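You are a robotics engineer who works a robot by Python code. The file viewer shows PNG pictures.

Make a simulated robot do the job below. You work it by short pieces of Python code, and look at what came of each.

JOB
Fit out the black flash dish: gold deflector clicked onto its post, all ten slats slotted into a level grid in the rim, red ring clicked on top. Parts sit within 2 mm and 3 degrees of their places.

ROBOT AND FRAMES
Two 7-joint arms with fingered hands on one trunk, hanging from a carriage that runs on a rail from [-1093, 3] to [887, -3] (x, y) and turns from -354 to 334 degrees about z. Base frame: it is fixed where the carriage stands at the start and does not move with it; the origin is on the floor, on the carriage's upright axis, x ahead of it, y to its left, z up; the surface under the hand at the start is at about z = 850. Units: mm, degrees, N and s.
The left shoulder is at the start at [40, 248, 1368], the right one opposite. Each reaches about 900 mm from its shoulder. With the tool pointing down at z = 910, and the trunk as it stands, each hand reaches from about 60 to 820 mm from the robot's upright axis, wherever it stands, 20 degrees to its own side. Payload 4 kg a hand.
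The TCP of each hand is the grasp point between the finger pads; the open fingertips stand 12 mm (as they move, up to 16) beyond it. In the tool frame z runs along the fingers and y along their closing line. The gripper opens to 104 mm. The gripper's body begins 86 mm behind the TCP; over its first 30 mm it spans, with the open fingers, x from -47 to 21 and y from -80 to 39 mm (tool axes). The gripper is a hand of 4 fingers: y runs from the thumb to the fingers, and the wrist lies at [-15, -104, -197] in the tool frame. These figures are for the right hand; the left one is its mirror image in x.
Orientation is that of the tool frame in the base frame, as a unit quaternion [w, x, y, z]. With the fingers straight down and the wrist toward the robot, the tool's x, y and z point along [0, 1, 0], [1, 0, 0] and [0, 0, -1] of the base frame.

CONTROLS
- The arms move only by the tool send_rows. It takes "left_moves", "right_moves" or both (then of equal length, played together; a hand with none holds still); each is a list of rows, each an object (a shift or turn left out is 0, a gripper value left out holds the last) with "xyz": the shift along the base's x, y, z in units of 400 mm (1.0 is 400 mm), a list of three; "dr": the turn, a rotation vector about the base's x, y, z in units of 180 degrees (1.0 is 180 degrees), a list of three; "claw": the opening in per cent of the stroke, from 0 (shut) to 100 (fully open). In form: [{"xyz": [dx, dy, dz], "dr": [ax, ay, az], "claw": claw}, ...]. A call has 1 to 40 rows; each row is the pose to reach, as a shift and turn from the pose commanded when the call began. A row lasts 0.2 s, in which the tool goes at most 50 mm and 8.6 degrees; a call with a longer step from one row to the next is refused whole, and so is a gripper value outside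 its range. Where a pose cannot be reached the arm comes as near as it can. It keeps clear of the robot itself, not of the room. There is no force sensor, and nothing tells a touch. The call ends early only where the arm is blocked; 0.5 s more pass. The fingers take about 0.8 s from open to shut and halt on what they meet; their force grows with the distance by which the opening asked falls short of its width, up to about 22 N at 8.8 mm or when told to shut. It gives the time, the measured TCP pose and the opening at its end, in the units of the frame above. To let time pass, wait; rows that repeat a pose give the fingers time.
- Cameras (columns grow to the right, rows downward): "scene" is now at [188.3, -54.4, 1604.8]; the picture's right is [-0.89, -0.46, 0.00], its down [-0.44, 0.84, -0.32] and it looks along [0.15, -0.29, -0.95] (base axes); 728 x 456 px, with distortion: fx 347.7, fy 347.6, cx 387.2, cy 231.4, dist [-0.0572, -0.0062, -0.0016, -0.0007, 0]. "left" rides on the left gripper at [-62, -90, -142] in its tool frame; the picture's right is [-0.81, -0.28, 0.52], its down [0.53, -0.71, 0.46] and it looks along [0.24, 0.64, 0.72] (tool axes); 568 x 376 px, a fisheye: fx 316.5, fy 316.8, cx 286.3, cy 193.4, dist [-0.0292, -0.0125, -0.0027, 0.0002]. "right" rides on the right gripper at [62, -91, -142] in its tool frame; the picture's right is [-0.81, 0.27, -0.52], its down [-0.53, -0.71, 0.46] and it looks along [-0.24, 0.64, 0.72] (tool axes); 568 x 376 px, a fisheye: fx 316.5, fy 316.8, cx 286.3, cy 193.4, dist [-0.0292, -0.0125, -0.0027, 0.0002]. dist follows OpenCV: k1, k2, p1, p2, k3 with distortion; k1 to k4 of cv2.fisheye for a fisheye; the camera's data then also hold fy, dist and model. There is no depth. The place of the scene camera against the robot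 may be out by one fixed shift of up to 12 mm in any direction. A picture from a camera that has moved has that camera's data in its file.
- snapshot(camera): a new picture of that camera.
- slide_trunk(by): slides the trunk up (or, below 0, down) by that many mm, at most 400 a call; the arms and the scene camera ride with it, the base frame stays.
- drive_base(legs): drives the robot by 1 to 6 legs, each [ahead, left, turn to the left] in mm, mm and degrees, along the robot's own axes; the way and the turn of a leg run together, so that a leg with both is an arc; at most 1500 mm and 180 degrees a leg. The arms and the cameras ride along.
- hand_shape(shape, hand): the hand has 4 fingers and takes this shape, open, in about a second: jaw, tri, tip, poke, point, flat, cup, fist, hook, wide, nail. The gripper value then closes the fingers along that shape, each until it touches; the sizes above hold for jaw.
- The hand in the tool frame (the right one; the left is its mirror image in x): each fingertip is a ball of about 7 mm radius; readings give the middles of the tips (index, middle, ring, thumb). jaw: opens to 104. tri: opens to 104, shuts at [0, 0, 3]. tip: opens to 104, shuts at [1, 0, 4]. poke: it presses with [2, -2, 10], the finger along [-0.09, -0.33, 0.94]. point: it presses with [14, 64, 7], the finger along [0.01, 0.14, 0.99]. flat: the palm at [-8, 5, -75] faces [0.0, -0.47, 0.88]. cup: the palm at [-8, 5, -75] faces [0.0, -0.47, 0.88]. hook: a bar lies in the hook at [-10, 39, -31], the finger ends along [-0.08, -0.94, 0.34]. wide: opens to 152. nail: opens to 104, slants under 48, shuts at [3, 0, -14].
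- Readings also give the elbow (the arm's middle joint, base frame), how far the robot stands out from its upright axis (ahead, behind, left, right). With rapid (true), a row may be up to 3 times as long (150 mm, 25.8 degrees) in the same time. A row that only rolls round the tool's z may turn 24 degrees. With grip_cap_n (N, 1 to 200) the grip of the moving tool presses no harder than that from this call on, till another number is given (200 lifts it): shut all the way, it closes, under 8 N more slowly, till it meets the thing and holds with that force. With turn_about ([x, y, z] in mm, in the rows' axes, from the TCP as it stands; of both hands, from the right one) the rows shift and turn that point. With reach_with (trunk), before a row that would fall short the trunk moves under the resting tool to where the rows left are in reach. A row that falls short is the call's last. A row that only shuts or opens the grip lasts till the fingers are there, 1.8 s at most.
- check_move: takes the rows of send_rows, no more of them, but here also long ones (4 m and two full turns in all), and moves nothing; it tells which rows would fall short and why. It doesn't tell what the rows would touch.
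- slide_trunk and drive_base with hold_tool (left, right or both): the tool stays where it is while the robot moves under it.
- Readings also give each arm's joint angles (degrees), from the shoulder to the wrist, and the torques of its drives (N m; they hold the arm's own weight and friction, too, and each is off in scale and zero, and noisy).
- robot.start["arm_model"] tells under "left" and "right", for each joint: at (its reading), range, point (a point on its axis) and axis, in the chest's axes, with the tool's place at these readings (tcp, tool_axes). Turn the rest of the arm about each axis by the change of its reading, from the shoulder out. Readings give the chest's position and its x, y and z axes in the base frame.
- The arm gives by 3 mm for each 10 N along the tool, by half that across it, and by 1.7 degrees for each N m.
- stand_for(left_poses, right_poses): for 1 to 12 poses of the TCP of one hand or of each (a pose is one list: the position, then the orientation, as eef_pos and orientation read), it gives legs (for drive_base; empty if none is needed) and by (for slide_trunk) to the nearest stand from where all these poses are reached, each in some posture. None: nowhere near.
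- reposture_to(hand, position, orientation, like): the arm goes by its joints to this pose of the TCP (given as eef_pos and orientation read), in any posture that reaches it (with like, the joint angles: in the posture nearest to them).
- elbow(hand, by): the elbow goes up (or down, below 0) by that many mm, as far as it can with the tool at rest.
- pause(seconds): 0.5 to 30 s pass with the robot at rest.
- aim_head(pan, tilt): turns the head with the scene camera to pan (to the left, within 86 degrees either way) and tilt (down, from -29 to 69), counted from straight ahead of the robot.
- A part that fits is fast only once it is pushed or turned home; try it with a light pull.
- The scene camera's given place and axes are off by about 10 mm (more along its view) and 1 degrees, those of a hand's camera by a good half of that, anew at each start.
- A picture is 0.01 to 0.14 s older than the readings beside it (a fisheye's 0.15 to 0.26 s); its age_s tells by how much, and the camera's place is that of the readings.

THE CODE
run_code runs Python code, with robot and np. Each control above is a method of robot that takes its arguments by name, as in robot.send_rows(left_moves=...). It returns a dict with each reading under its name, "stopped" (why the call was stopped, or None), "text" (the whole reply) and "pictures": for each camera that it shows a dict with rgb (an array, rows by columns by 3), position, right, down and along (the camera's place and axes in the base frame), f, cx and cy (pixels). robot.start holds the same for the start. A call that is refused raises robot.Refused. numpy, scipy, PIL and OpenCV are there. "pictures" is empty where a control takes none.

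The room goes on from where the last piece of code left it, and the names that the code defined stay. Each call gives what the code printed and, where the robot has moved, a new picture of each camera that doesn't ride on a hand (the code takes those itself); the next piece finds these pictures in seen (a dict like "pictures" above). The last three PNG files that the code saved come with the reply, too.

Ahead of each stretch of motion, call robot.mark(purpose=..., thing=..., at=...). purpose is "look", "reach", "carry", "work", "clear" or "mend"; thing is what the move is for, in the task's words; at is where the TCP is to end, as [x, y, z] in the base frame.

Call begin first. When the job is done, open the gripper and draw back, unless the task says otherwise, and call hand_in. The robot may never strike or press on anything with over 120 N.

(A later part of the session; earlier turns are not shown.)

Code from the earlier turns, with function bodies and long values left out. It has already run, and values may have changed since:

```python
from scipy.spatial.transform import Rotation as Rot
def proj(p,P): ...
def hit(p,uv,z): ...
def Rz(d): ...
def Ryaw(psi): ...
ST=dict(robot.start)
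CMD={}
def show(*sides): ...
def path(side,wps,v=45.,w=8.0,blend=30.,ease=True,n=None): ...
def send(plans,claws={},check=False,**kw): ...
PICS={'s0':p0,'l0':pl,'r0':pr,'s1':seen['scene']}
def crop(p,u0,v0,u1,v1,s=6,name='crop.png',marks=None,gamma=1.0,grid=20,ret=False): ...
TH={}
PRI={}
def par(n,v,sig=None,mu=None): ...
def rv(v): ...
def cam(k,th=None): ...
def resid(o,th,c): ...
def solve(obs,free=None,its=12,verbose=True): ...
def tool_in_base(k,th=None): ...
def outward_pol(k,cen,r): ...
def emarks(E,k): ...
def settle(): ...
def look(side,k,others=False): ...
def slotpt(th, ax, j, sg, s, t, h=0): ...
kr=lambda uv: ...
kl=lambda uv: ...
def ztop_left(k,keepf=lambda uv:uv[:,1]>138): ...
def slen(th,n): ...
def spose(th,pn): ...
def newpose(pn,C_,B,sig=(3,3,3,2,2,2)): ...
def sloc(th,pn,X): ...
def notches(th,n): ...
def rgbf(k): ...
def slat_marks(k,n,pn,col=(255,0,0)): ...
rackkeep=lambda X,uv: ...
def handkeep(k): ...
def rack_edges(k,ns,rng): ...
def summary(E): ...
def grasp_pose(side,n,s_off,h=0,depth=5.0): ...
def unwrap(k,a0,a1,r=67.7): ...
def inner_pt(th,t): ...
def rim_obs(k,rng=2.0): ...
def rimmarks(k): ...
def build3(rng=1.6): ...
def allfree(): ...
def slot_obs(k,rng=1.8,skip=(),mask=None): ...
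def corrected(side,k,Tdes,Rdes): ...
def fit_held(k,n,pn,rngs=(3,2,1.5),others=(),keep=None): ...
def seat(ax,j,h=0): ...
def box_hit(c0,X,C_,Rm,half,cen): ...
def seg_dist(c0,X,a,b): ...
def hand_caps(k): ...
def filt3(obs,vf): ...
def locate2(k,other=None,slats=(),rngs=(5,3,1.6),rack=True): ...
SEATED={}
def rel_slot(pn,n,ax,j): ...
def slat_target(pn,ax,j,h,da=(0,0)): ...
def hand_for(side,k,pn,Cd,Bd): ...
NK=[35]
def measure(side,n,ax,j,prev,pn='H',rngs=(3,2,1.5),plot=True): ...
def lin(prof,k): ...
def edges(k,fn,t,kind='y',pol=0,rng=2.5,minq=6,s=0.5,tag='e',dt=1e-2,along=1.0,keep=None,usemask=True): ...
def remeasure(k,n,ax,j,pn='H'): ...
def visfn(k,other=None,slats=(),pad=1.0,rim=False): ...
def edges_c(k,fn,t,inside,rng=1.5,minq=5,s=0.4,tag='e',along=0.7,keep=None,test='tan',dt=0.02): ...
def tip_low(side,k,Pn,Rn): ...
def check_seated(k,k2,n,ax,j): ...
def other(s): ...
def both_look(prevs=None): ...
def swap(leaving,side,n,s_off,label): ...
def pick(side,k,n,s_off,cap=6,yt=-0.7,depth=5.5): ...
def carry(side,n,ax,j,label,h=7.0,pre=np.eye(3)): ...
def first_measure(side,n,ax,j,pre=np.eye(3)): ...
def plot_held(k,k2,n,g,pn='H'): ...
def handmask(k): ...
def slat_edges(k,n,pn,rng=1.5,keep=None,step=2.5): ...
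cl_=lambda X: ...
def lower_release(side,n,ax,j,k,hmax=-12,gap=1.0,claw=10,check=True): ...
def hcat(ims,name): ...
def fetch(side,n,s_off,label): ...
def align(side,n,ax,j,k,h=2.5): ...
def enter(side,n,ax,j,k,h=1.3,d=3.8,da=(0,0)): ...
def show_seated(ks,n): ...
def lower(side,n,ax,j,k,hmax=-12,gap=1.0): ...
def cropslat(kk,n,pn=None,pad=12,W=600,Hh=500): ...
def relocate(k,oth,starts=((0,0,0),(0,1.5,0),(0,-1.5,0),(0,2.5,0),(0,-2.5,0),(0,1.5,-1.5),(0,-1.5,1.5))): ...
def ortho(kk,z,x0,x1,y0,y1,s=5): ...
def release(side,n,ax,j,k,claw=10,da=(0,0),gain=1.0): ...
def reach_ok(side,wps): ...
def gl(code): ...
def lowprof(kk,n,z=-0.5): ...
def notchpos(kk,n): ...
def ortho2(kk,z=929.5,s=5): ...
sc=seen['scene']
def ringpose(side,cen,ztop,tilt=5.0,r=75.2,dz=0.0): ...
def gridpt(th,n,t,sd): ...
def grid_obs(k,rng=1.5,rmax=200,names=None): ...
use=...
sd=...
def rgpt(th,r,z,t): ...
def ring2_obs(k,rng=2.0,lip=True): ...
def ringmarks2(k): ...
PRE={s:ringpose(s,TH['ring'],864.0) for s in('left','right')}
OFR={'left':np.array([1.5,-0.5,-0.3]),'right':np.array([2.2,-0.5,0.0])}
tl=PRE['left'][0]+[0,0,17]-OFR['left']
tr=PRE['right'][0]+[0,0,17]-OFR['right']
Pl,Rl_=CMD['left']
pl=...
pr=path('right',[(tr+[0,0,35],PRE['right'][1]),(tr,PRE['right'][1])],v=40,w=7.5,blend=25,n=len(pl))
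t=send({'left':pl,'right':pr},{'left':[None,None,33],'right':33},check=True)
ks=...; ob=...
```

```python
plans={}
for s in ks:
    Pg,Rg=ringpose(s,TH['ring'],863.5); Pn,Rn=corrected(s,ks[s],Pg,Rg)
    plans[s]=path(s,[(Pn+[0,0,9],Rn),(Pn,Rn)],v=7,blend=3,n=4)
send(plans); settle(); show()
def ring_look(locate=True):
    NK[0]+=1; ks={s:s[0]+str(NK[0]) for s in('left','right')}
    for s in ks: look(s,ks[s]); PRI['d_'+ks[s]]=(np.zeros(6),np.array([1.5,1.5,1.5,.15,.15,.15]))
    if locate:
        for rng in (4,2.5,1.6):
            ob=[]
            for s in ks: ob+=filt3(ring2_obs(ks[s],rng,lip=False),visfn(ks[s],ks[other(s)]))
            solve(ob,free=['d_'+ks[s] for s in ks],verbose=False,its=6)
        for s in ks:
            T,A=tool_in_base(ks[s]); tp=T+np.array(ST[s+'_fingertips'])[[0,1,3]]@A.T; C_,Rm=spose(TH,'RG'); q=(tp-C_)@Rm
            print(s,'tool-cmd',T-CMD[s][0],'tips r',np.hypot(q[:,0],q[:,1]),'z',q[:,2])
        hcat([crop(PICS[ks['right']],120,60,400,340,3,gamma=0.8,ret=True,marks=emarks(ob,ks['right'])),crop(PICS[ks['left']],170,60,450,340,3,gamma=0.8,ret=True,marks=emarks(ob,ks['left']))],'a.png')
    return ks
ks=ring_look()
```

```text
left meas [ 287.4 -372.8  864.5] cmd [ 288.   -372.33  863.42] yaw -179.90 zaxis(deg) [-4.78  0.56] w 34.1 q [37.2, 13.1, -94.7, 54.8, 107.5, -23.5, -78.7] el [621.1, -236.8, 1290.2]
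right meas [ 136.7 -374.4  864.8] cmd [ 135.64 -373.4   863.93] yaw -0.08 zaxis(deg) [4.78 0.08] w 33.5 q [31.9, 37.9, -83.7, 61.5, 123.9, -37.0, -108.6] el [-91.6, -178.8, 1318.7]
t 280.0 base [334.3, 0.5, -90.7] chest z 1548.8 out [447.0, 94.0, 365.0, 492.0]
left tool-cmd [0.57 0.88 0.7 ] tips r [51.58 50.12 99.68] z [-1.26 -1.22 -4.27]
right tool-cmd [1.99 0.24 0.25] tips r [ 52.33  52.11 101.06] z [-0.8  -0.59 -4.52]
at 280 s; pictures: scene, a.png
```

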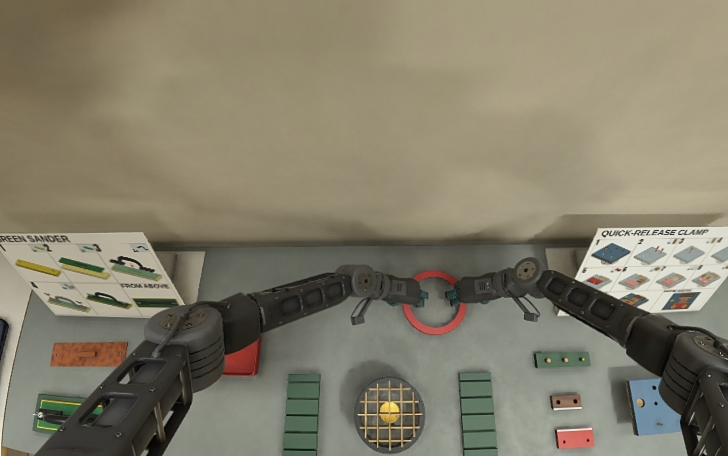

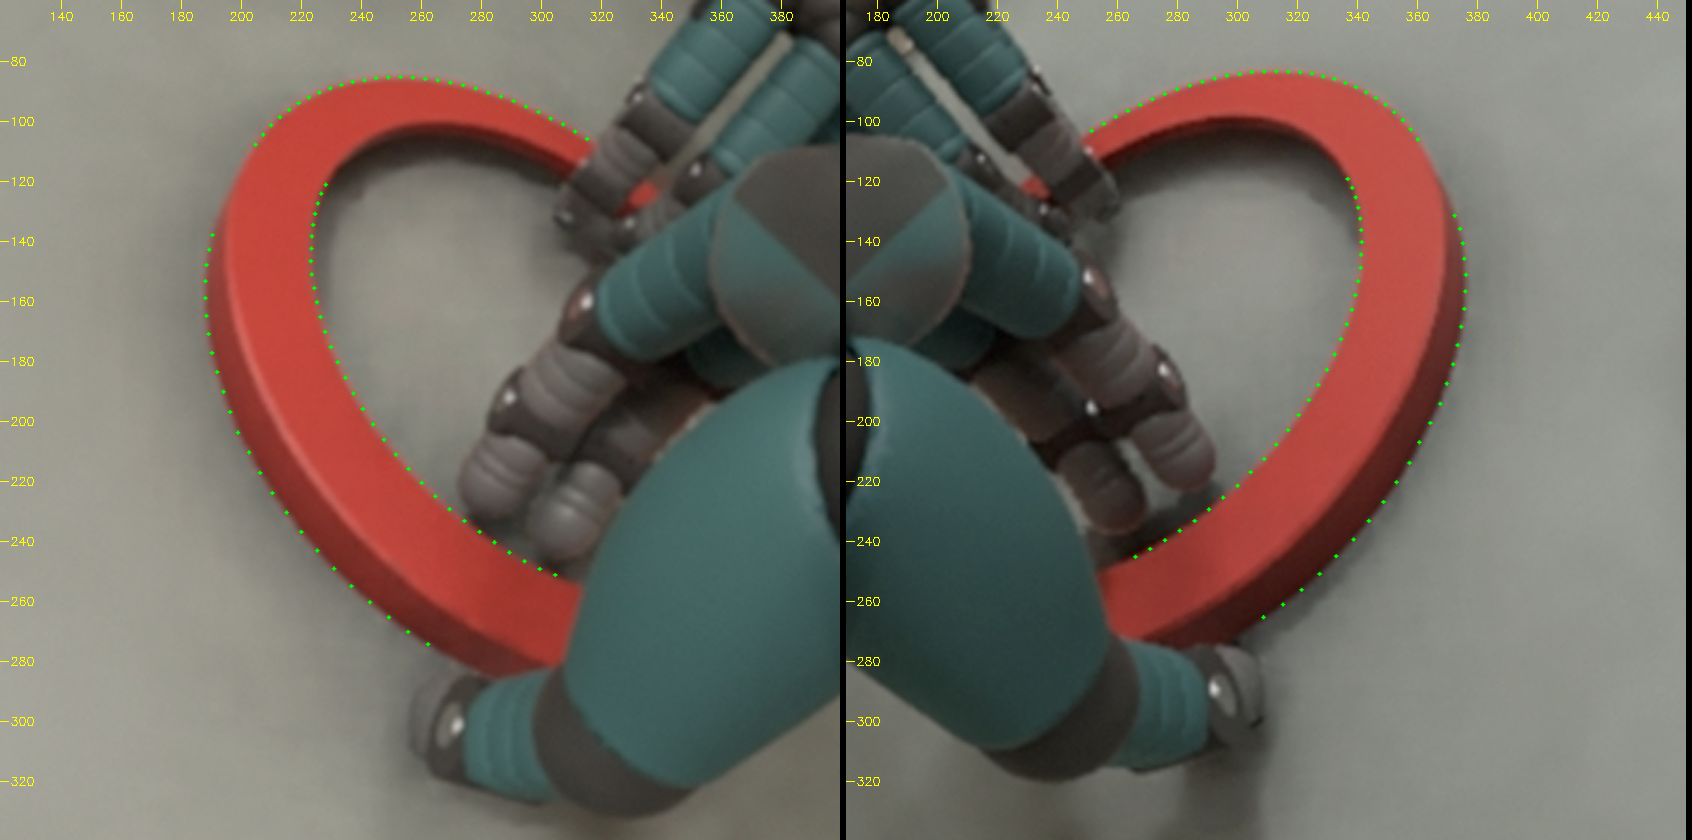

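```python
tg={s:(CMD[s][0]+[0,0,-0.7 if s=='left' else -1.0],CMD[s][1]) for s in ks}
send({s:[tg[s]]*2 for s in ks},{s:[None,0] for s in ks},grip_cap_n=7); settle(); show()
ks=ring_look()
print(ST['left_fingertips'],ST['right_fingertips'])
```

```text
left meas [ 289.2 -372.8  863.2] cmd [ 288.   -372.33  862.72] yaw 179.93 zaxis(deg) [-4.86  0.33] w 15.1 q [36.9, 12.9, -94.3, 54.3, 107.8, -23.7, -79.6] el [620.3, -234.8, 1287.7]
right meas [ 134.6 -374.   862.6] cmd [ 135.64 -373.4   862.93] yaw -0.08 zaxis(deg) [ 4.78 -0.08] w 13.8 q [31.8, 37.8, -83.5, 61.2, 124.0, -37.1, -109.0] el [-92.9, -186.2, 1316.2]
t 282.8 base [334.3, 0.5, -90.7] chest z 1548.7 out [447.0, 94.0, 363.0, 491.0]
left tool-cmd [ 1.92 -0.05  0.16] tips r [62.91 62.42 91.28] z [-3.41 -3.37 -3.36]
right tool-cmd [3.52 0.15 0.35] tips r [62.13 60.4  89.24] z [-2.08 -2.41 -4.86]
[[-8.7, 13.7, 4.2], [9.2, 14.4, 4.1], [25.1, -5.2, -63.9], [0.2, -15.1, 1.6]] [[8.8, 12.5, 3.1], [-8.9, 14.6, 3.6], [-24.0, -5.7, -65.2], [0.3, -15.2, 3.5]]
at 283 s; pictures: scene, a.png
```

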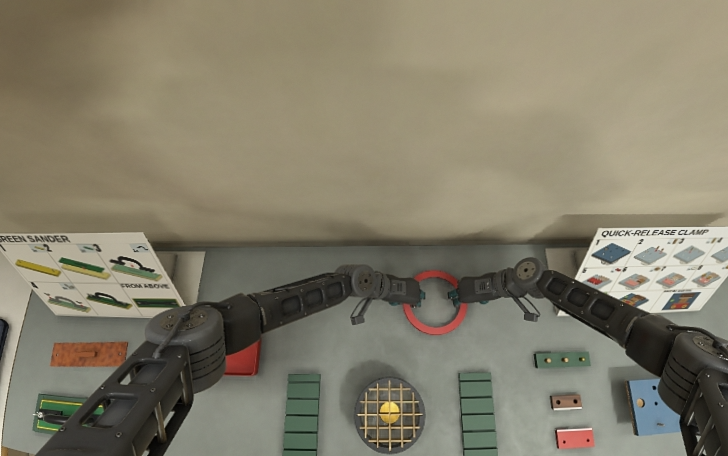

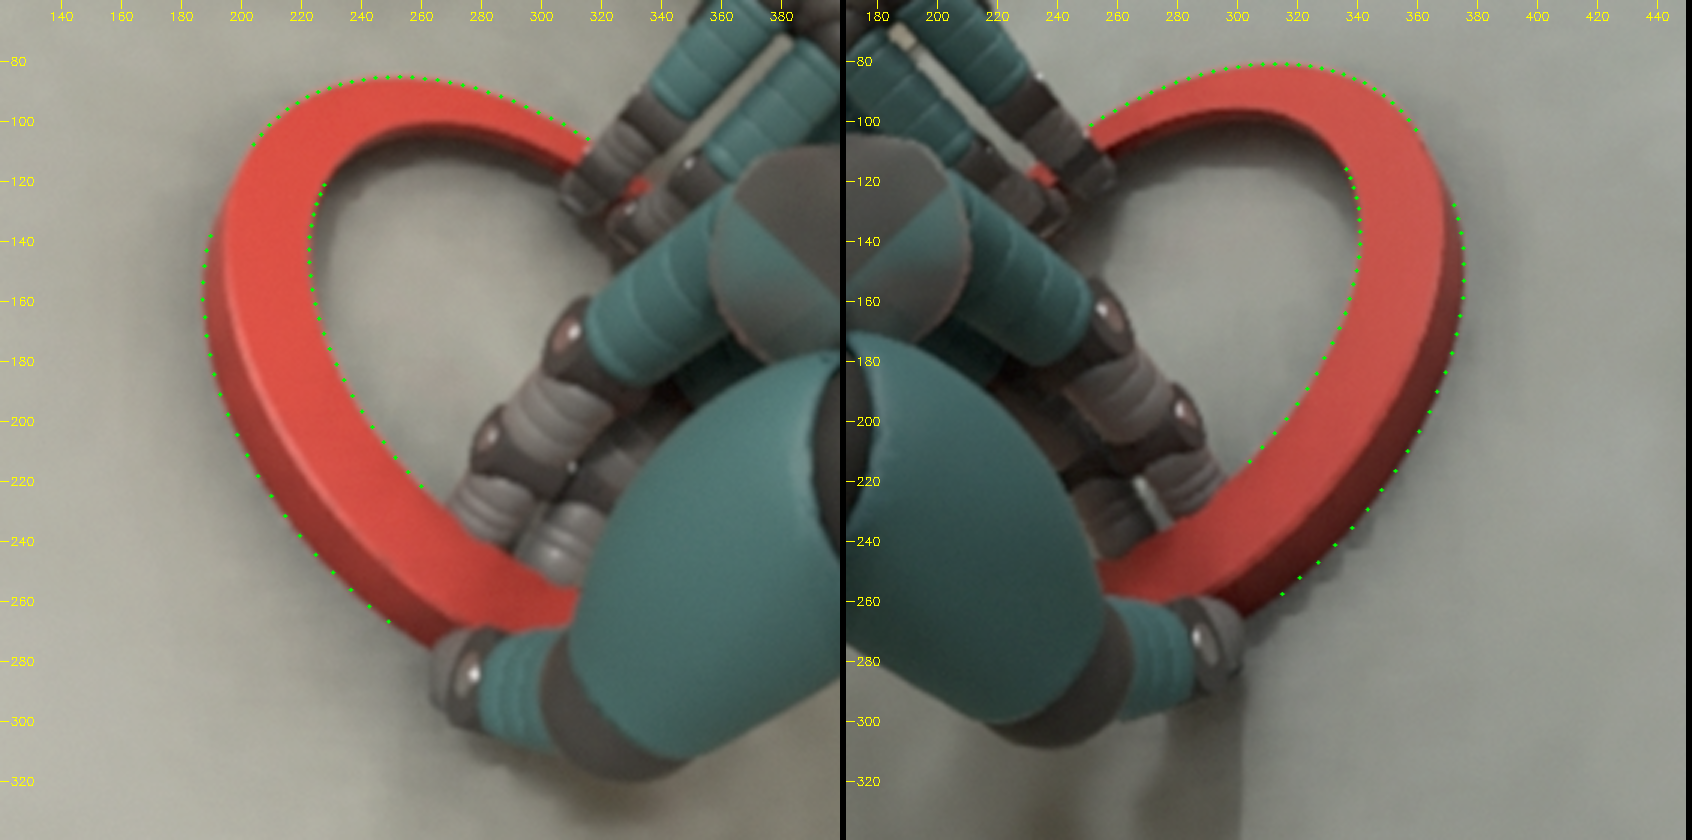

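```python
GRR={}
for s in ks:
    T,A=tool_in_base(ks[s]); C_,Rm=spose(TH,'RG'); GRR[s]=(A.T@(C_-T),A.T@Rm)
d=np.array([336.98-212.1,-108.27+372.0,952.5-863.35]); adj={'left':np.array([-1.0,0.4,0.7]),'right':np.array([-0.5,0.4,0.3])}
Pr_,Rr_=CMD['right']
p=path('right',[(Pr_+[0,0,9],None)],v=5,ease=False); keep_=CMD['right']; CMD['right']=p[-1]
p+=path('right',[(Pr_+[4,8,55],None),(Pr_+[d[0]*.25,d[1]*.25,104],None),(Pr_+[d[0],d[1],102],None),(Pr_+d,None)],v=26,blend=30); CMD['right']=keep_
D=np.array([q[0]-Pr_ for q in p]); u=D[:,1]/d[1]
gap=[(np.hypot(*(np.array([212.1,-372])+q[:2]-TH['dish'][:2]))-85.2-79.7,850.1+q[2]-930) for q in D]
print(len(p),[tuple(np.round(g_)) for g_ in gap])
plans={s:[(CMD[s][0]+q+adj[s]*uu,CMD[s][1]) for q,uu in zip(D,u)] for s in ks}
t=send(plans,check=True); print(t)
```

```text
17 [(np.float64(127.0), np.float64(-75.0)), (np.float64(127.0), np.float64(-71.0)), (np.float64(124.0), np.float64(-58.0)), (np.float64(118.0), np.float64(-34.0)), (np.float64(103.0), np.float64(-14.0)), (np.float64(83.0), np.float64(2.0)), (np.float64(62.0), np.float64(16.0)), (np.float64(37.0), np.float64(23.0)), (np.float64(12.0), np.float64(24.0)), (np.float64(-14.0), np.float64(23.0)), (np.float64(-39.0), np.float64(23.0)), (np.float64(-65.0), np.float64(23.0)), (np.float64(-90.0), np.float64(23.0)), (np.float64(-116.0), np.float64(23.0)), (np.float64(-141.0), np.float64(22.0)), (np.float64(-165.0), np.float64(18.0)), (np.float64(-165.0), np.float64(9.0))]
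every row is in reach
left fingertips at the last pose, as now bent (base frame): [[398.0, -100.0, 950.0], [398.0, -118.0, 950.0], [424.0, -134.0, 1016.0], [427.0, -109.0, 949.0]]
right fingertips at the last pose, as now bent (base frame): [[274.0, -100.0, 949.0], [275.0, -118.0, 949.0], [249.0, -134.0, 1016.0], [246.0, -109.0, 948.0]]
at 283 s; pictures: scene
```

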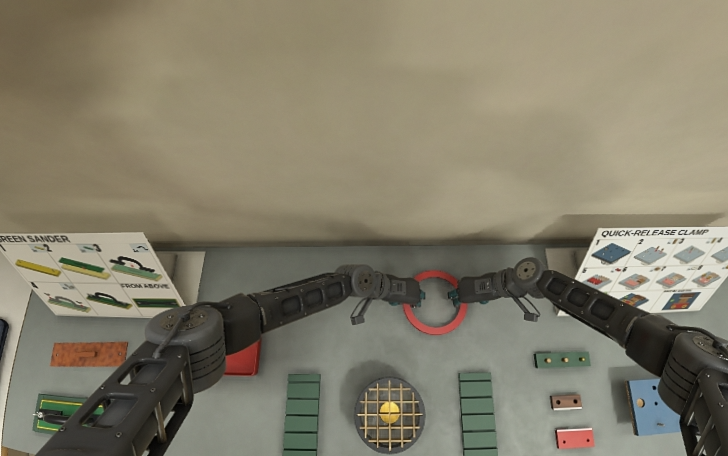

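```python
robot.mark(purpose='carry',thing='red ring',at=[float(x) for x in plans['right'][-1][0]-[0,0,12]])
send({s:plans[s][:2] for s in plans}); settle()
def ring_measure(grid=True,prev=None,rngs=(4,2.5,1.6),plot=True,guess=None):
    NK[0]+=1; ks={s:s[0]+str(NK[0]) for s in('left','right')}
    for s in ks:
        look(s,ks[s]); PRI['d_'+ks[s]]=(np.zeros(6),np.array([1.5,1.5,1.5,.15,.15,.15]))
        if prev: TH['d_'+ks[s]]=TH['d_'+prev[s]].copy()
        if not grid: PRI['d_'+ks[s]]=(TH['d_'+ks[s]].copy(),np.array([.7,.7,.7,.1,.1,.1]))
    def init():
        if guess is not None: newpose('RG',guess[0],guess[1],(3,3,3,3,3,.01)); return
        Cs=[];Rs=[]
        for s in ks: T,A=tool_in_base(ks[s]); Cs.append(T+A@GRR[s][0]); Rs.append(A@GRR[s][1])
        newpose('RG',np.mean(Cs,0),Rot.from_matrix(Rs).mean().as_matrix(),(3,3,3,3,3,.01))
    init(); og=[]
    def notring(kk):
        c0=cam(kk)['position']; C_,Rm=spose(TH,'RG'); G=TH['ring']
        def f(X,uv=None):
            a=(c0-C_)@Rm; b=(np.atleast_2d(X)-C_)@Rm; ok=np.ones(len(b),bool)
            for z,r0 in [(0,G[4]-3),(-TH['lip'][0],G[4]-3)]+[(z,78) for z in(-7,-10,-13.2)]:
                tt=(z-a[2])/(b[:,2]-a[2]); Q=a+(b-a)*tt[:,None]; r_=np.hypot(Q[:,0],Q[:,1]); ok&=~((tt<1)&(r_>r0)&(r_<G[3]+3))
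            return ok
        return f
    for i,rng in enumerate(rngs):
        if grid:
            og=[]
            for s in ks: og+=filt3(filt3(grid_obs(ks[s],min(rng,2.5)),visfn(ks[s],ks[other(s)])),notring(ks[s]))
            solve(og,free=['d_'+ks[s] for s in ks],verbose=False,its=5)
            if i==0: init()
        ob=[]
        for s in ks: ob+=filt3(ring2_obs(ks[s],rng+(2 if i==0 else 0),lip=False),visfn(ks[s],ks[other(s)]))
        sd=solve(ob+og,free=['RG']+['d_'+ks[s] for s in ks],verbose=False,its=6)
    C_,Rm=spose(TH,'RG'); D_=TH['dish']; tt=np.radians([0,90,180,270]); hh=rgpt(TH,80,-TH['rt'][0],tt)[:,2]-D_[2]; Cb=sloc(TH,'RG',[0,0,-TH['rt'][0]])
    print('ring top centre',C_,'skirt centre - dish',Cb[:2]-D_[:2],'skirt edge above rim at +x,+y,-x,-y',hh,'sd',sd['RG'][:5])
    for s in ks:
        T,A=tool_in_base(ks[s]); tp=T+np.array(ST[s+'_fingertips'])[[0,1,3]]@A.T; q=(tp-C_)@Rm
        print(' ',s,'tool-cmd',T-CMD[s][0],'tips r',np.hypot(q[:,0],q[:,1]),'z',q[:,2],'above rim',tp[:,2]-D_[2],'w',ST[s+'_grip_width'])
    if plot: hcat([crop(PICS[ks['right']],120,60,400,340,3,gamma=0.8,ret=True,marks=emarks(ob+og,ks['right'])),crop(PICS[ks['left']],170,60,450,340,3,gamma=0.8,ret=True,marks=emarks(ob+og,ks['left']))],'a.png')
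    return ks
kprev={'left':'l104','right':'r104'}
ks=ring_measure(grid=False,prev=kprev)
```

```text
ring top centre [ 213.21 -371.17  872.26] skirt centre - dish [-123.69 -263.02] skirt edge above rim at +x,+y,-x,-y [-70.34 -71.62 -71.41 -70.13] sd [0.63 0.56 0.67 0.23 0.13]
  left tool-cmd [0.89 1.01 0.08] tips r [62.24 61.65 90.56] z [-3.7  -3.84 -3.98] above rim [-61.05 -61.02 -61.05] w 15.0
  right tool-cmd [ 3.78  0.8  -0.58] tips r [61.53 59.85 88.67] z [-2.39 -2.93 -5.17] above rim [-60.55 -60.9  -63.43] w 14.4
at 284 s; pictures: scene, a.png
```

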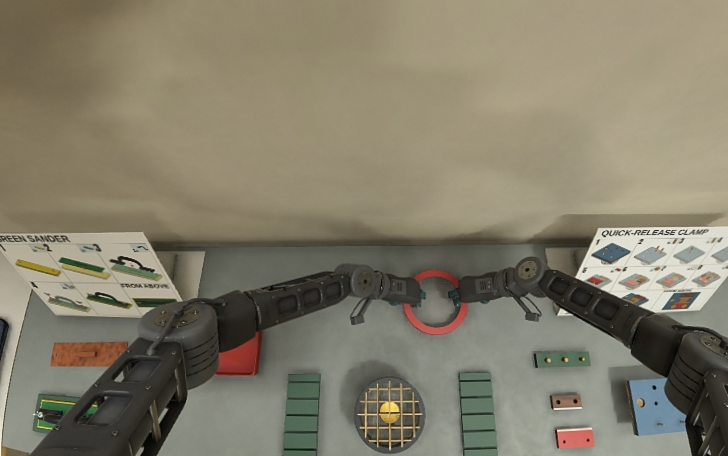

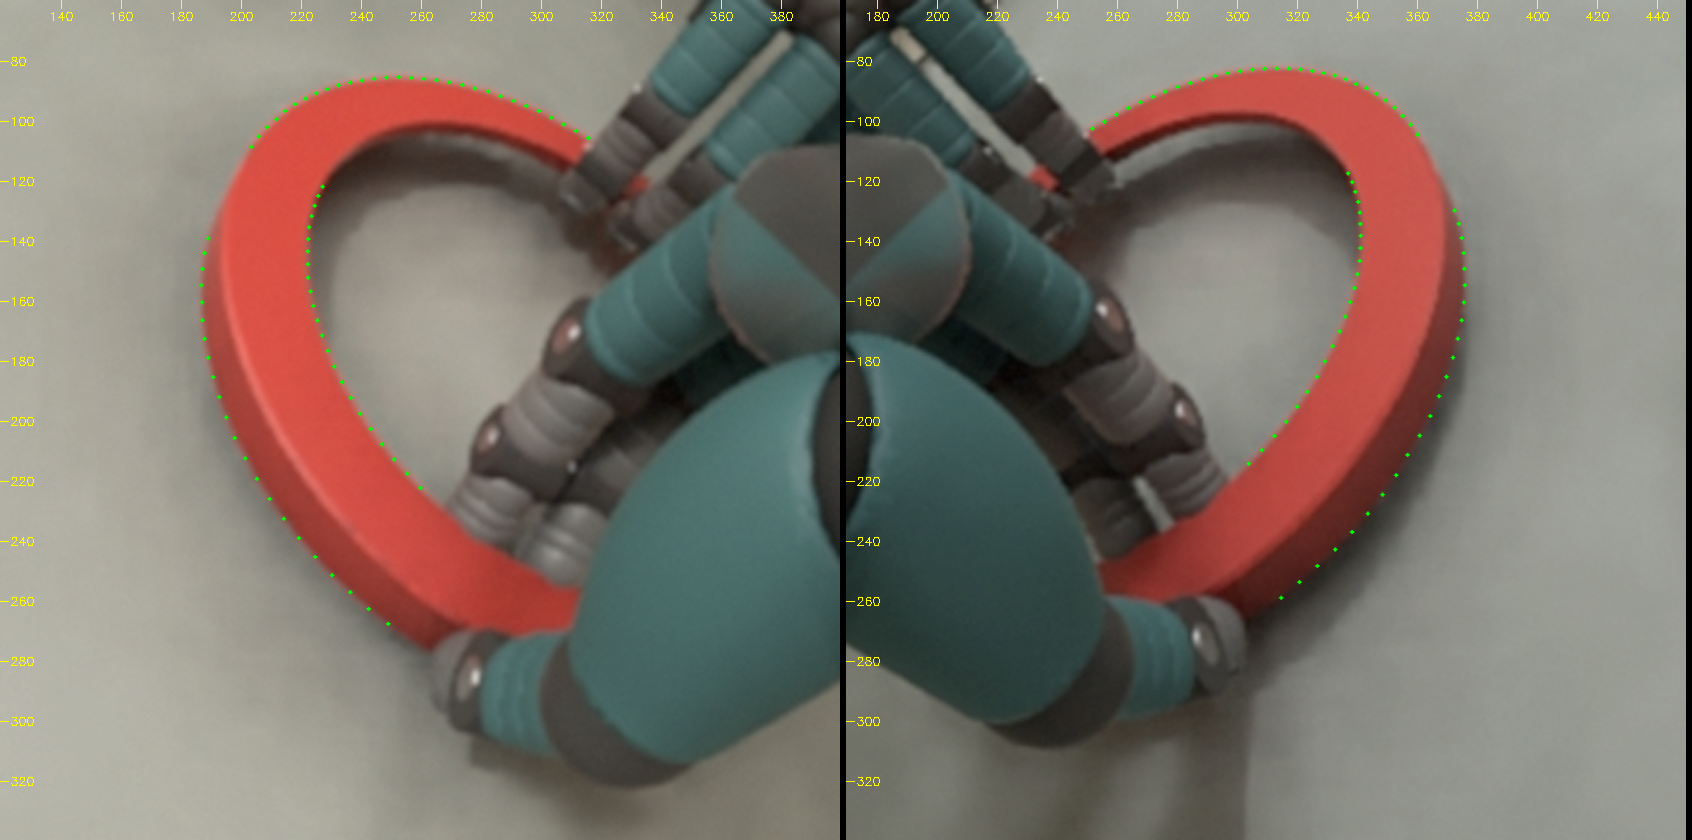

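```python
send({s:plans[s][2:] for s in plans}); settle(); show()
ks=ring_measure()
```

```text
left meas [ 412.7 -107.7  952.2] cmd [ 411.88 -108.2   952.57] yaw -179.91 zaxis(deg) [-4.86  0.16] w 13.9 q [16.4, 53.6, -96.2, 114.0, 17.5, -18.3, -5.5] el [821.4, -104.9, 1339.4]
right meas [ 260.1 -109.3  952.8] cmd [ 260.02 -109.27  952.38] yaw -0.08 zaxis(deg) [4.78 0.08] w 15.0 q [10.4, 52.3, -88.4, 113.7, 28.2, -21.2, -20.0] el [-154.7, -74.7, 1333.7]
t 288.1 base [334.3, 0.6, -90.7] chest z 1549.2 out [243.0, 94.0, 561.0, 554.0]
ring top centre [ 337.11 -108.11  951.68] skirt centre - dish [ 0.04 -0.02] skirt edge above rim at +x,+y,-x,-y [8.02 7.4  9.06 9.68] sd [0.11 0.1  0.19 0.23 0.1 ]
  left tool-cmd [ 0.93 -0.4  -1.35] tips r [63.25 61.77 90.14] z [-3.38 -3.02 -3.76] above rim [17.83 18.46 17.4 ] w 13.9
  right tool-cmd [ 3.21  0.04 -0.02] tips r [61.62 60.44 88.8 ] z [-1.65 -2.64 -2.57] above rim [20.38 19.61 19.75] w 15.0
at 288 s; pictures: scene, a.png
```

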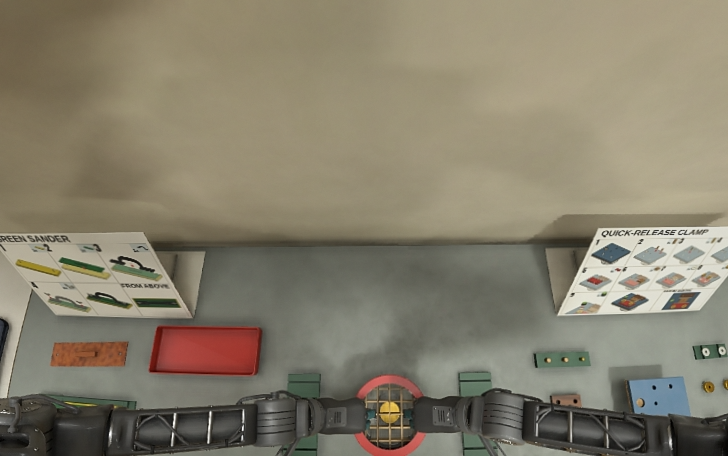

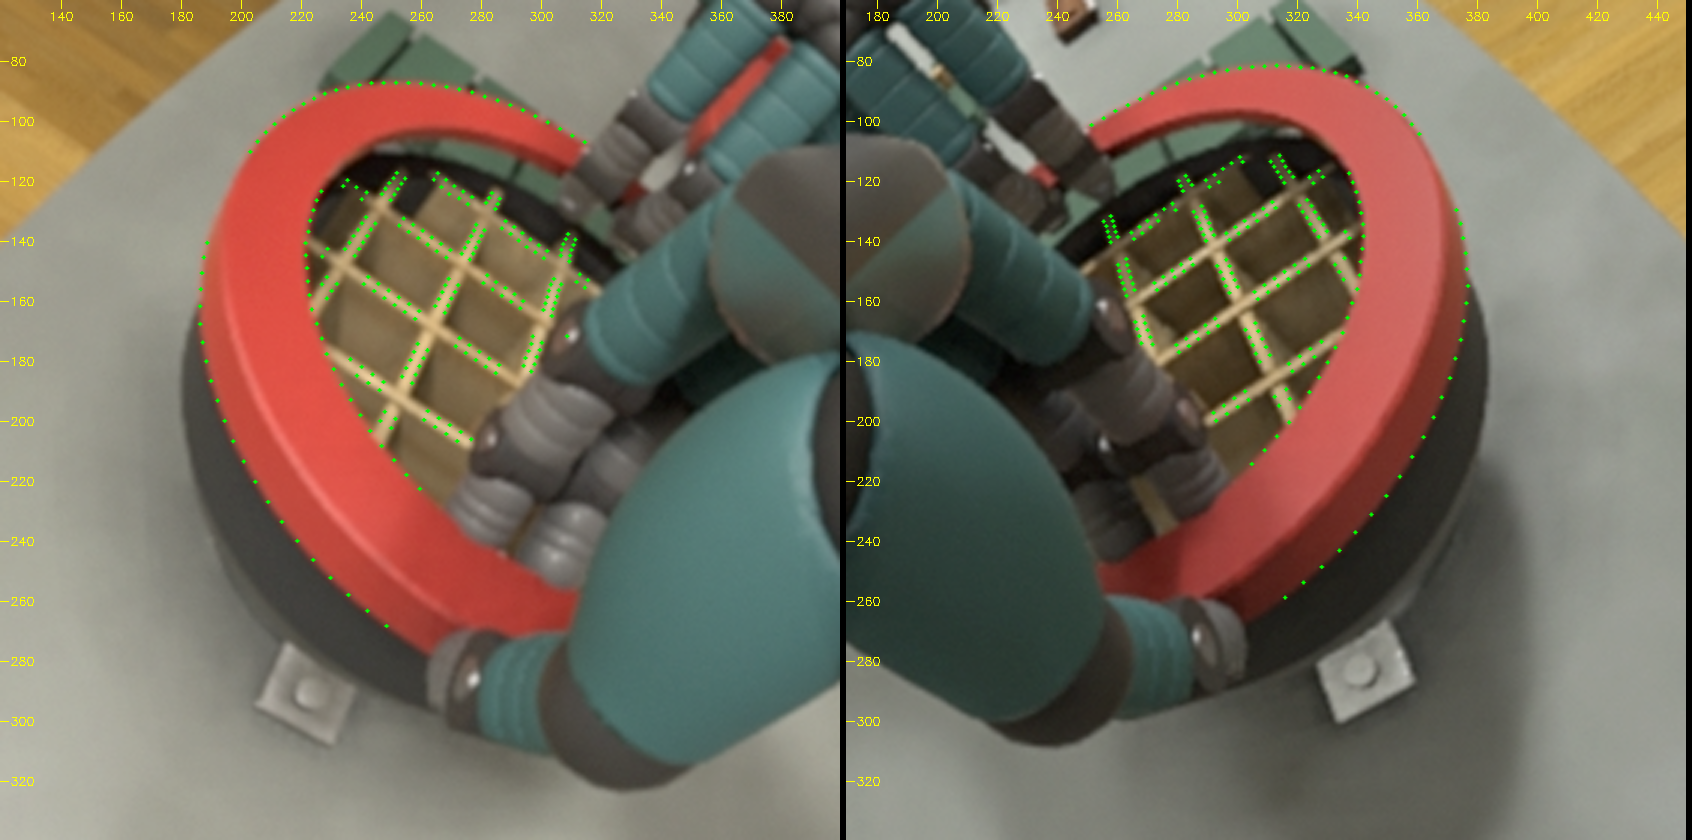

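```python
def ring_move(ks,edge_h,v=4,gain_xy=1.0,level=True):
    """both hands take the ring to the dish's axis, level, with the skirt's edge edge_h above the rim"""
    C_,Rm=spose(TH,'RG'); z=Rm[:,2]; axs=np.cross(z,[0,0,1.]); dR=Rot.from_rotvec(axs*(1 if level else 0)).as_matrix()
    Cd=np.r_[C_[:2]+(TH['dish'][:2]-C_[:2])*gain_xy,TH['dish'][2]+edge_h+TH['rt'][0]]; tg={}
    for s in ks:
        Pc,Rc_=CMD[s]; tg[s]=(Cd+dR@(Pc-C_),dR@Rc_); print(s,'step',tg[s][0]-Pc)
    n=max(len(path(s,[tg[s]],v=v,w=2)) for s in ks)
    send({s:path(s,[tg[s]],n=n) for s in ks}); settle()
ring_move(ks,1.2)
ks=ring_measure(prev=ks)
```

```text
left step [-0.13 -0.18 -6.86]
right step [-0.13 -0.17 -7.85]
ring top centre [ 337.29 -108.69  944.78] skirt centre - dish [ 0.41 -0.55] skirt edge above rim at +x,+y,-x,-y [2.25 0.88 1.04 2.4 ] sd [0.1  0.09 0.2  0.24 0.1 ]
  left tool-cmd [ 1.31 -0.4  -0.05] tips r [63.35 61.72 90.19] z [-2.97 -2.58 -3.54] above rim [12.27 12.82 11.99] w 13.7
  right tool-cmd [ 3.27 -0.71  0.14] tips r [61.84 60.63 89.5 ] z [-1.42 -3.25 -3.07] above rim [12.89 11.24 11.1 ] w 14.4
at 290 s; pictures: scene, a.png
```

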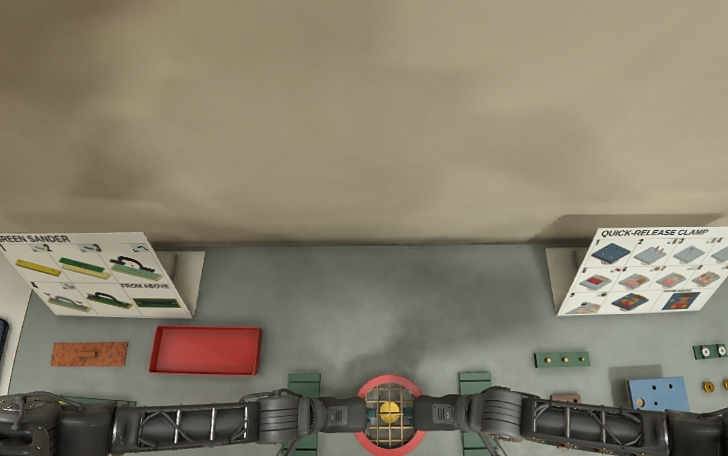

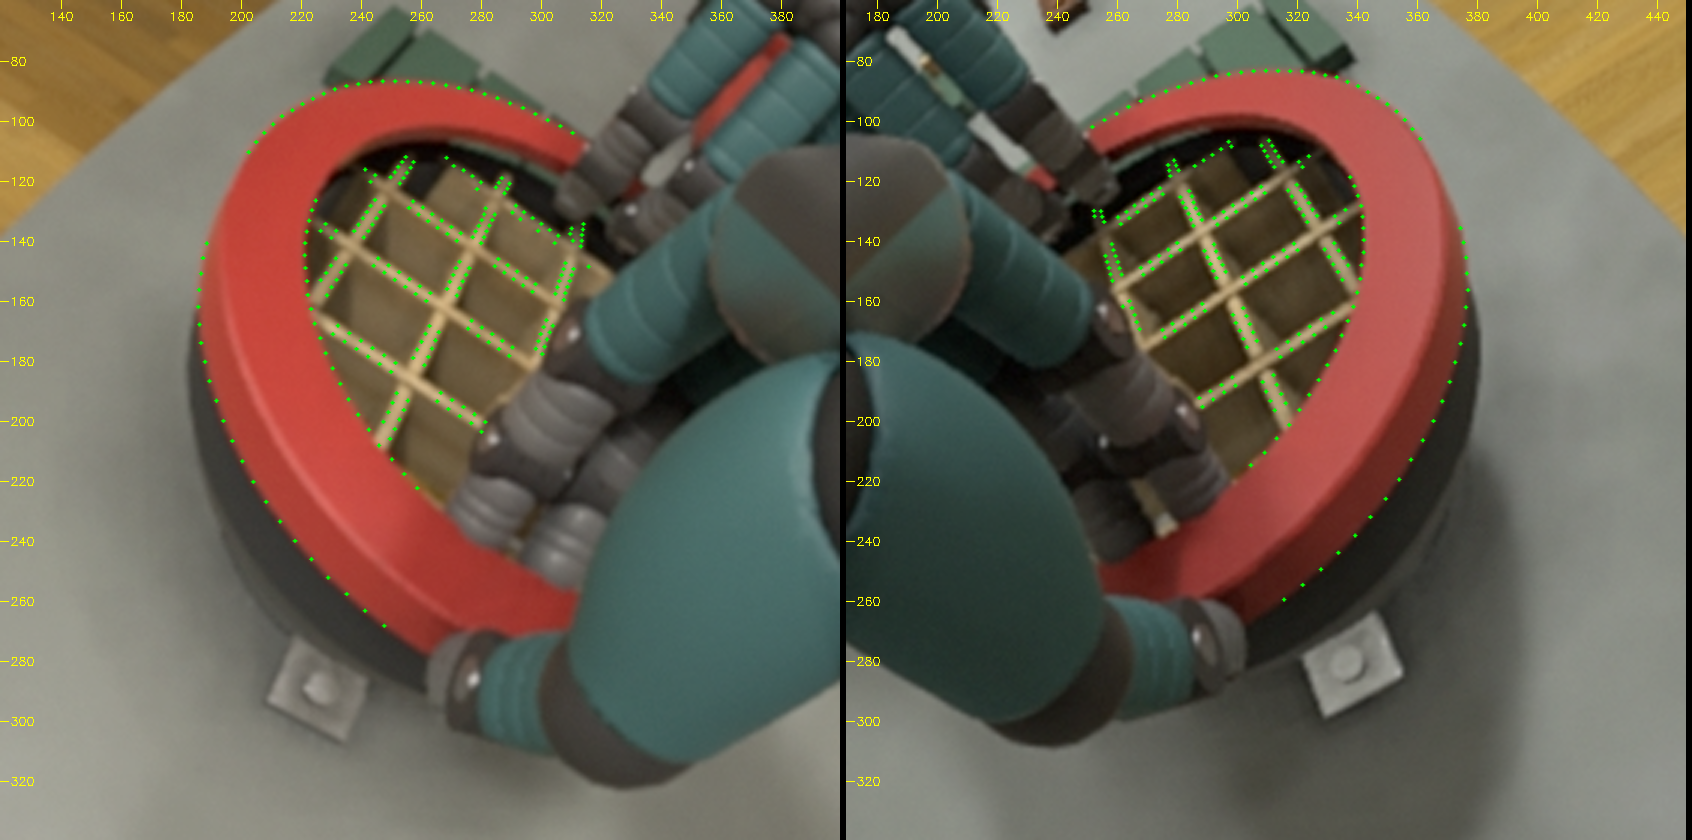

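```python
C_,Rm=spose(TH,'RG'); dxy=(TH['dish'][:2]-C_[:2])*0.9
dRx=rv([0.35,0,0]); pl={}
for s in ks:
    Pc,Rc_=CMD[s]; dz=-0.35 if s=='left' else 0.35
    a=Pc+[dxy[0],dxy[1],-1.0+dz]; b=Pc+[dxy[0],dxy[1],-4.5+dz]
    pl[s]=[(a,dRx@Rc_),((a+b)/2,dRx@Rc_),(b,dRx@Rc_)]
send(pl); settle()
ks=ring_measure(prev=ks)
```

```text
ring top centre [ 336.83 -108.19  940.03] skirt centre - dish [-0.04  0.3 ] skirt edge above rim at +x,+y,-x,-y [-2.38 -1.78 -3.82 -4.42] sd [0.1  0.09 0.19 0.23 0.1 ]
  left tool-cmd [ 0.81 -0.71 -0.29] tips r [62.98 61.47 89.88] z [-3.54 -2.81 -3.99] above rim [7.25 7.67 6.9 ] w 14.3
  right tool-cmd [ 3.6  -0.02 -0.96] tips r [61.4  60.03 88.14] z [-1.94 -3.51 -3.95] above rim [7.73 5.89 5.34] w 14.3
at 291 s; pictures: scene, a.png
```

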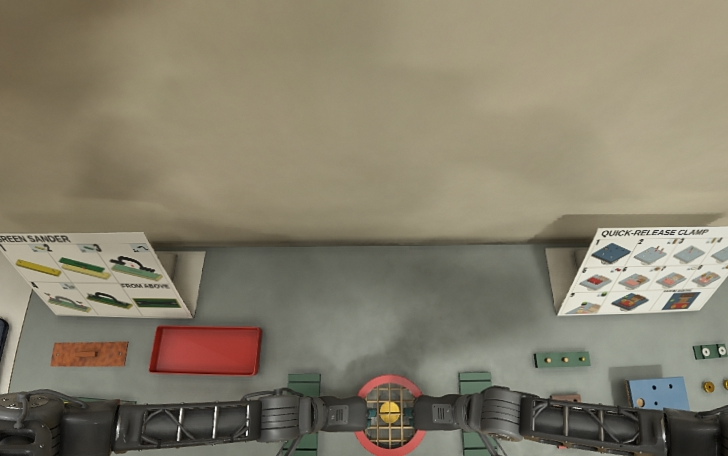

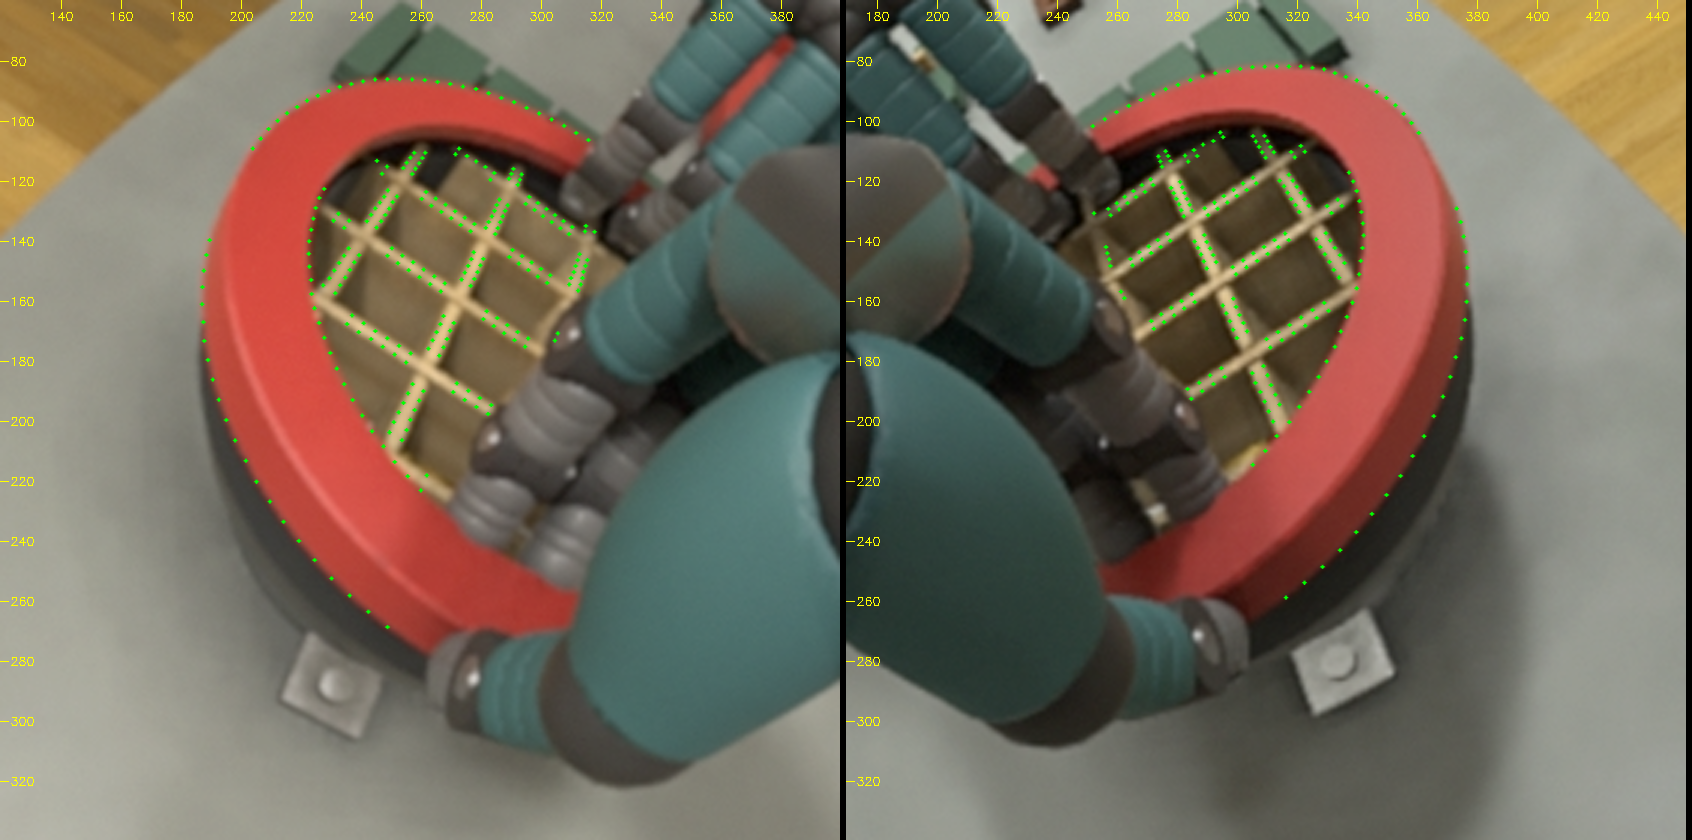

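```python
robot.mark(purpose='clear',thing='red ring',at=[float(x) for x in CMD['right'][0]+[0,0,2]])
send({s:[CMD[s],(CMD[s][0]+[0,0,2.0],CMD[s][1])] for s in ks},{s:23 for s in ks}); settle()
ks=ring_measure(prev=ks,guess=(np.r_[TH['dish'][:2],936.5],np.eye(3)))
```

```text
ring top centre [ 337.   -108.18  936.32] skirt centre - dish [0.01 0.01] skirt edge above rim at +x,+y,-x,-y [-6.83 -7.34 -6.81 -6.29] sd [0.09 0.09 0.15 0.19 0.1 ]
  left tool-cmd [ 0.58 -0.66 -0.02] tips r [56.74 56.86 94.62] z [3.65 3.43 2.68] above rim [9.97 9.87 9.06] w 23.5
  right tool-cmd [ 3.6  -0.02 -0.83] tips r [57.   54.45 92.93] z [2.99 3.27 0.39] above rim [9.32 9.72 6.79] w 24.6
at 293 s; pictures: scene, a.png
```

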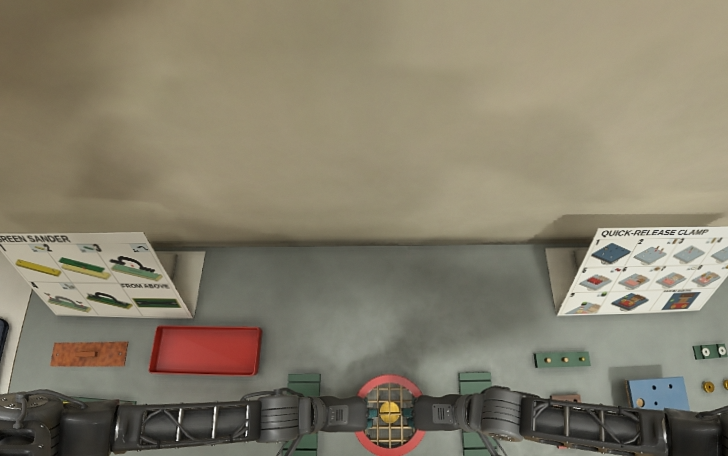

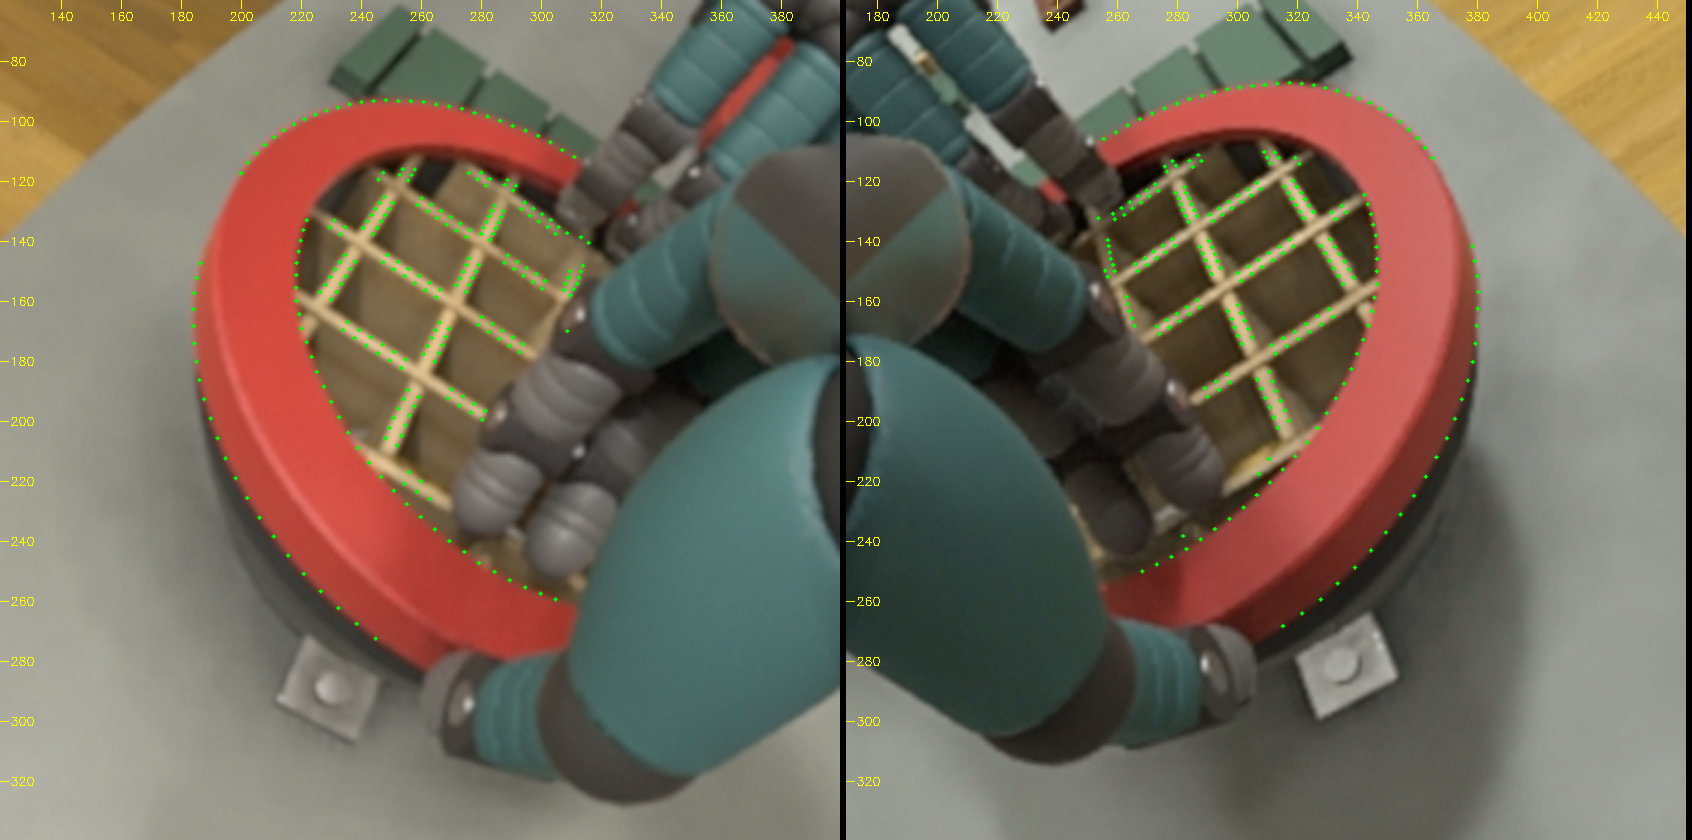

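```python
ks_rest=dict(ks); base={}
for s in ks:
    T,A=tool_in_base(ks[s]); Pc,Rc_=CMD[s]; sg=1 if s=='left' else -1
    Td=np.r_[TH['dish'][0]+sg*75.5,TH['dish'][1],936.3+7.6+3.5]      # closed tips just touching the ring's top
    base[s]=(Pc+(Td-T),Rc_); print(s,base[s][0]-Pc)
robot.mark(purpose='work',thing='red ring',at=[float(x) for x in base['right'][0]-[0,0,8]])
up={s:[(CMD[s][0]+[0,0,8.5],CMD[s][1]),(base[s][0]+[0,0,3],base[s][1]),(base[s][0]+[0,0,2],base[s][1])]+[(base[s][0]+[0,0,z],base[s][1]) for z in(-0.5,-3,-5.5,-8)] for s in ks}
send(up,{s:[None,0] for s in ks},grip_cap_n=200); settle(); show()
print(ST['left_fingertips'],ST['right_fingertips'])
ks=ring_measure(prev=ks,guess=(np.r_[TH['dish'][:2],935.3],np.eye(3)))
```

```text
left [0.44 0.39 4.56]
right [-1.72  0.81  5.85]
left meas [ 414.3 -107.7  944.9] cmd [ 411.91 -107.61  939.42] yaw -179.46 zaxis(deg) [-4.21  1.44] w 0.0 q [17.9, 52.7, -97.6, 112.6, 20.0, -18.3, -5.8] el [818.2, -115.4, 1340.1]
right meas [ 258.2 -107.   945.2] cmd [ 257.88 -108.25  940.23] yaw -0.06 zaxis(deg) [5.34 1.3 ] w 0.1 q [12.8, 52.0, -90.9, 111.8, 32.0, -19.2, -21.6] el [-152.3, -84.6, 1333.2]
t 295.6 base [334.3, 0.5, -90.7] chest z 1549.3 out [243.0, 94.0, 559.0, 553.0]
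[[-7.8, 0.7, 2.3], [10.6, -3.5, -0.7], [24.8, -6.3, -63.5], [0.3, -5.8, 1.5]] [[7.8, 2.2, 2.4], [-7.9, -1.0, 1.9], [-24.7, -6.1, -63.1], [0.0, -6.5, 2.1]]
ring top centre [ 337.36 -108.23  934.7 ] skirt centre - dish [0.35 0.07] skirt edge above rim at +x,+y,-x,-y [-8.62 -8.23 -8.26 -8.65] sd [0.09 0.08 0.15 0.19 0.09]
  left tool-cmd [ 2.79 -1.03  5.27] tips r [76.76 81.65 82.99] z [ 8.11 10.36  8.25] above rim [12.72 14.91 12.81] w 0.0
  right tool-cmd [ 2.75 -0.53  4.7 ] tips r [74.68 78.03 83.03] z [8.02 7.91 7.35] above rim [12.97 12.82 12.3 ] w 0.1
at 296 s; pictures: scene, a.png
```

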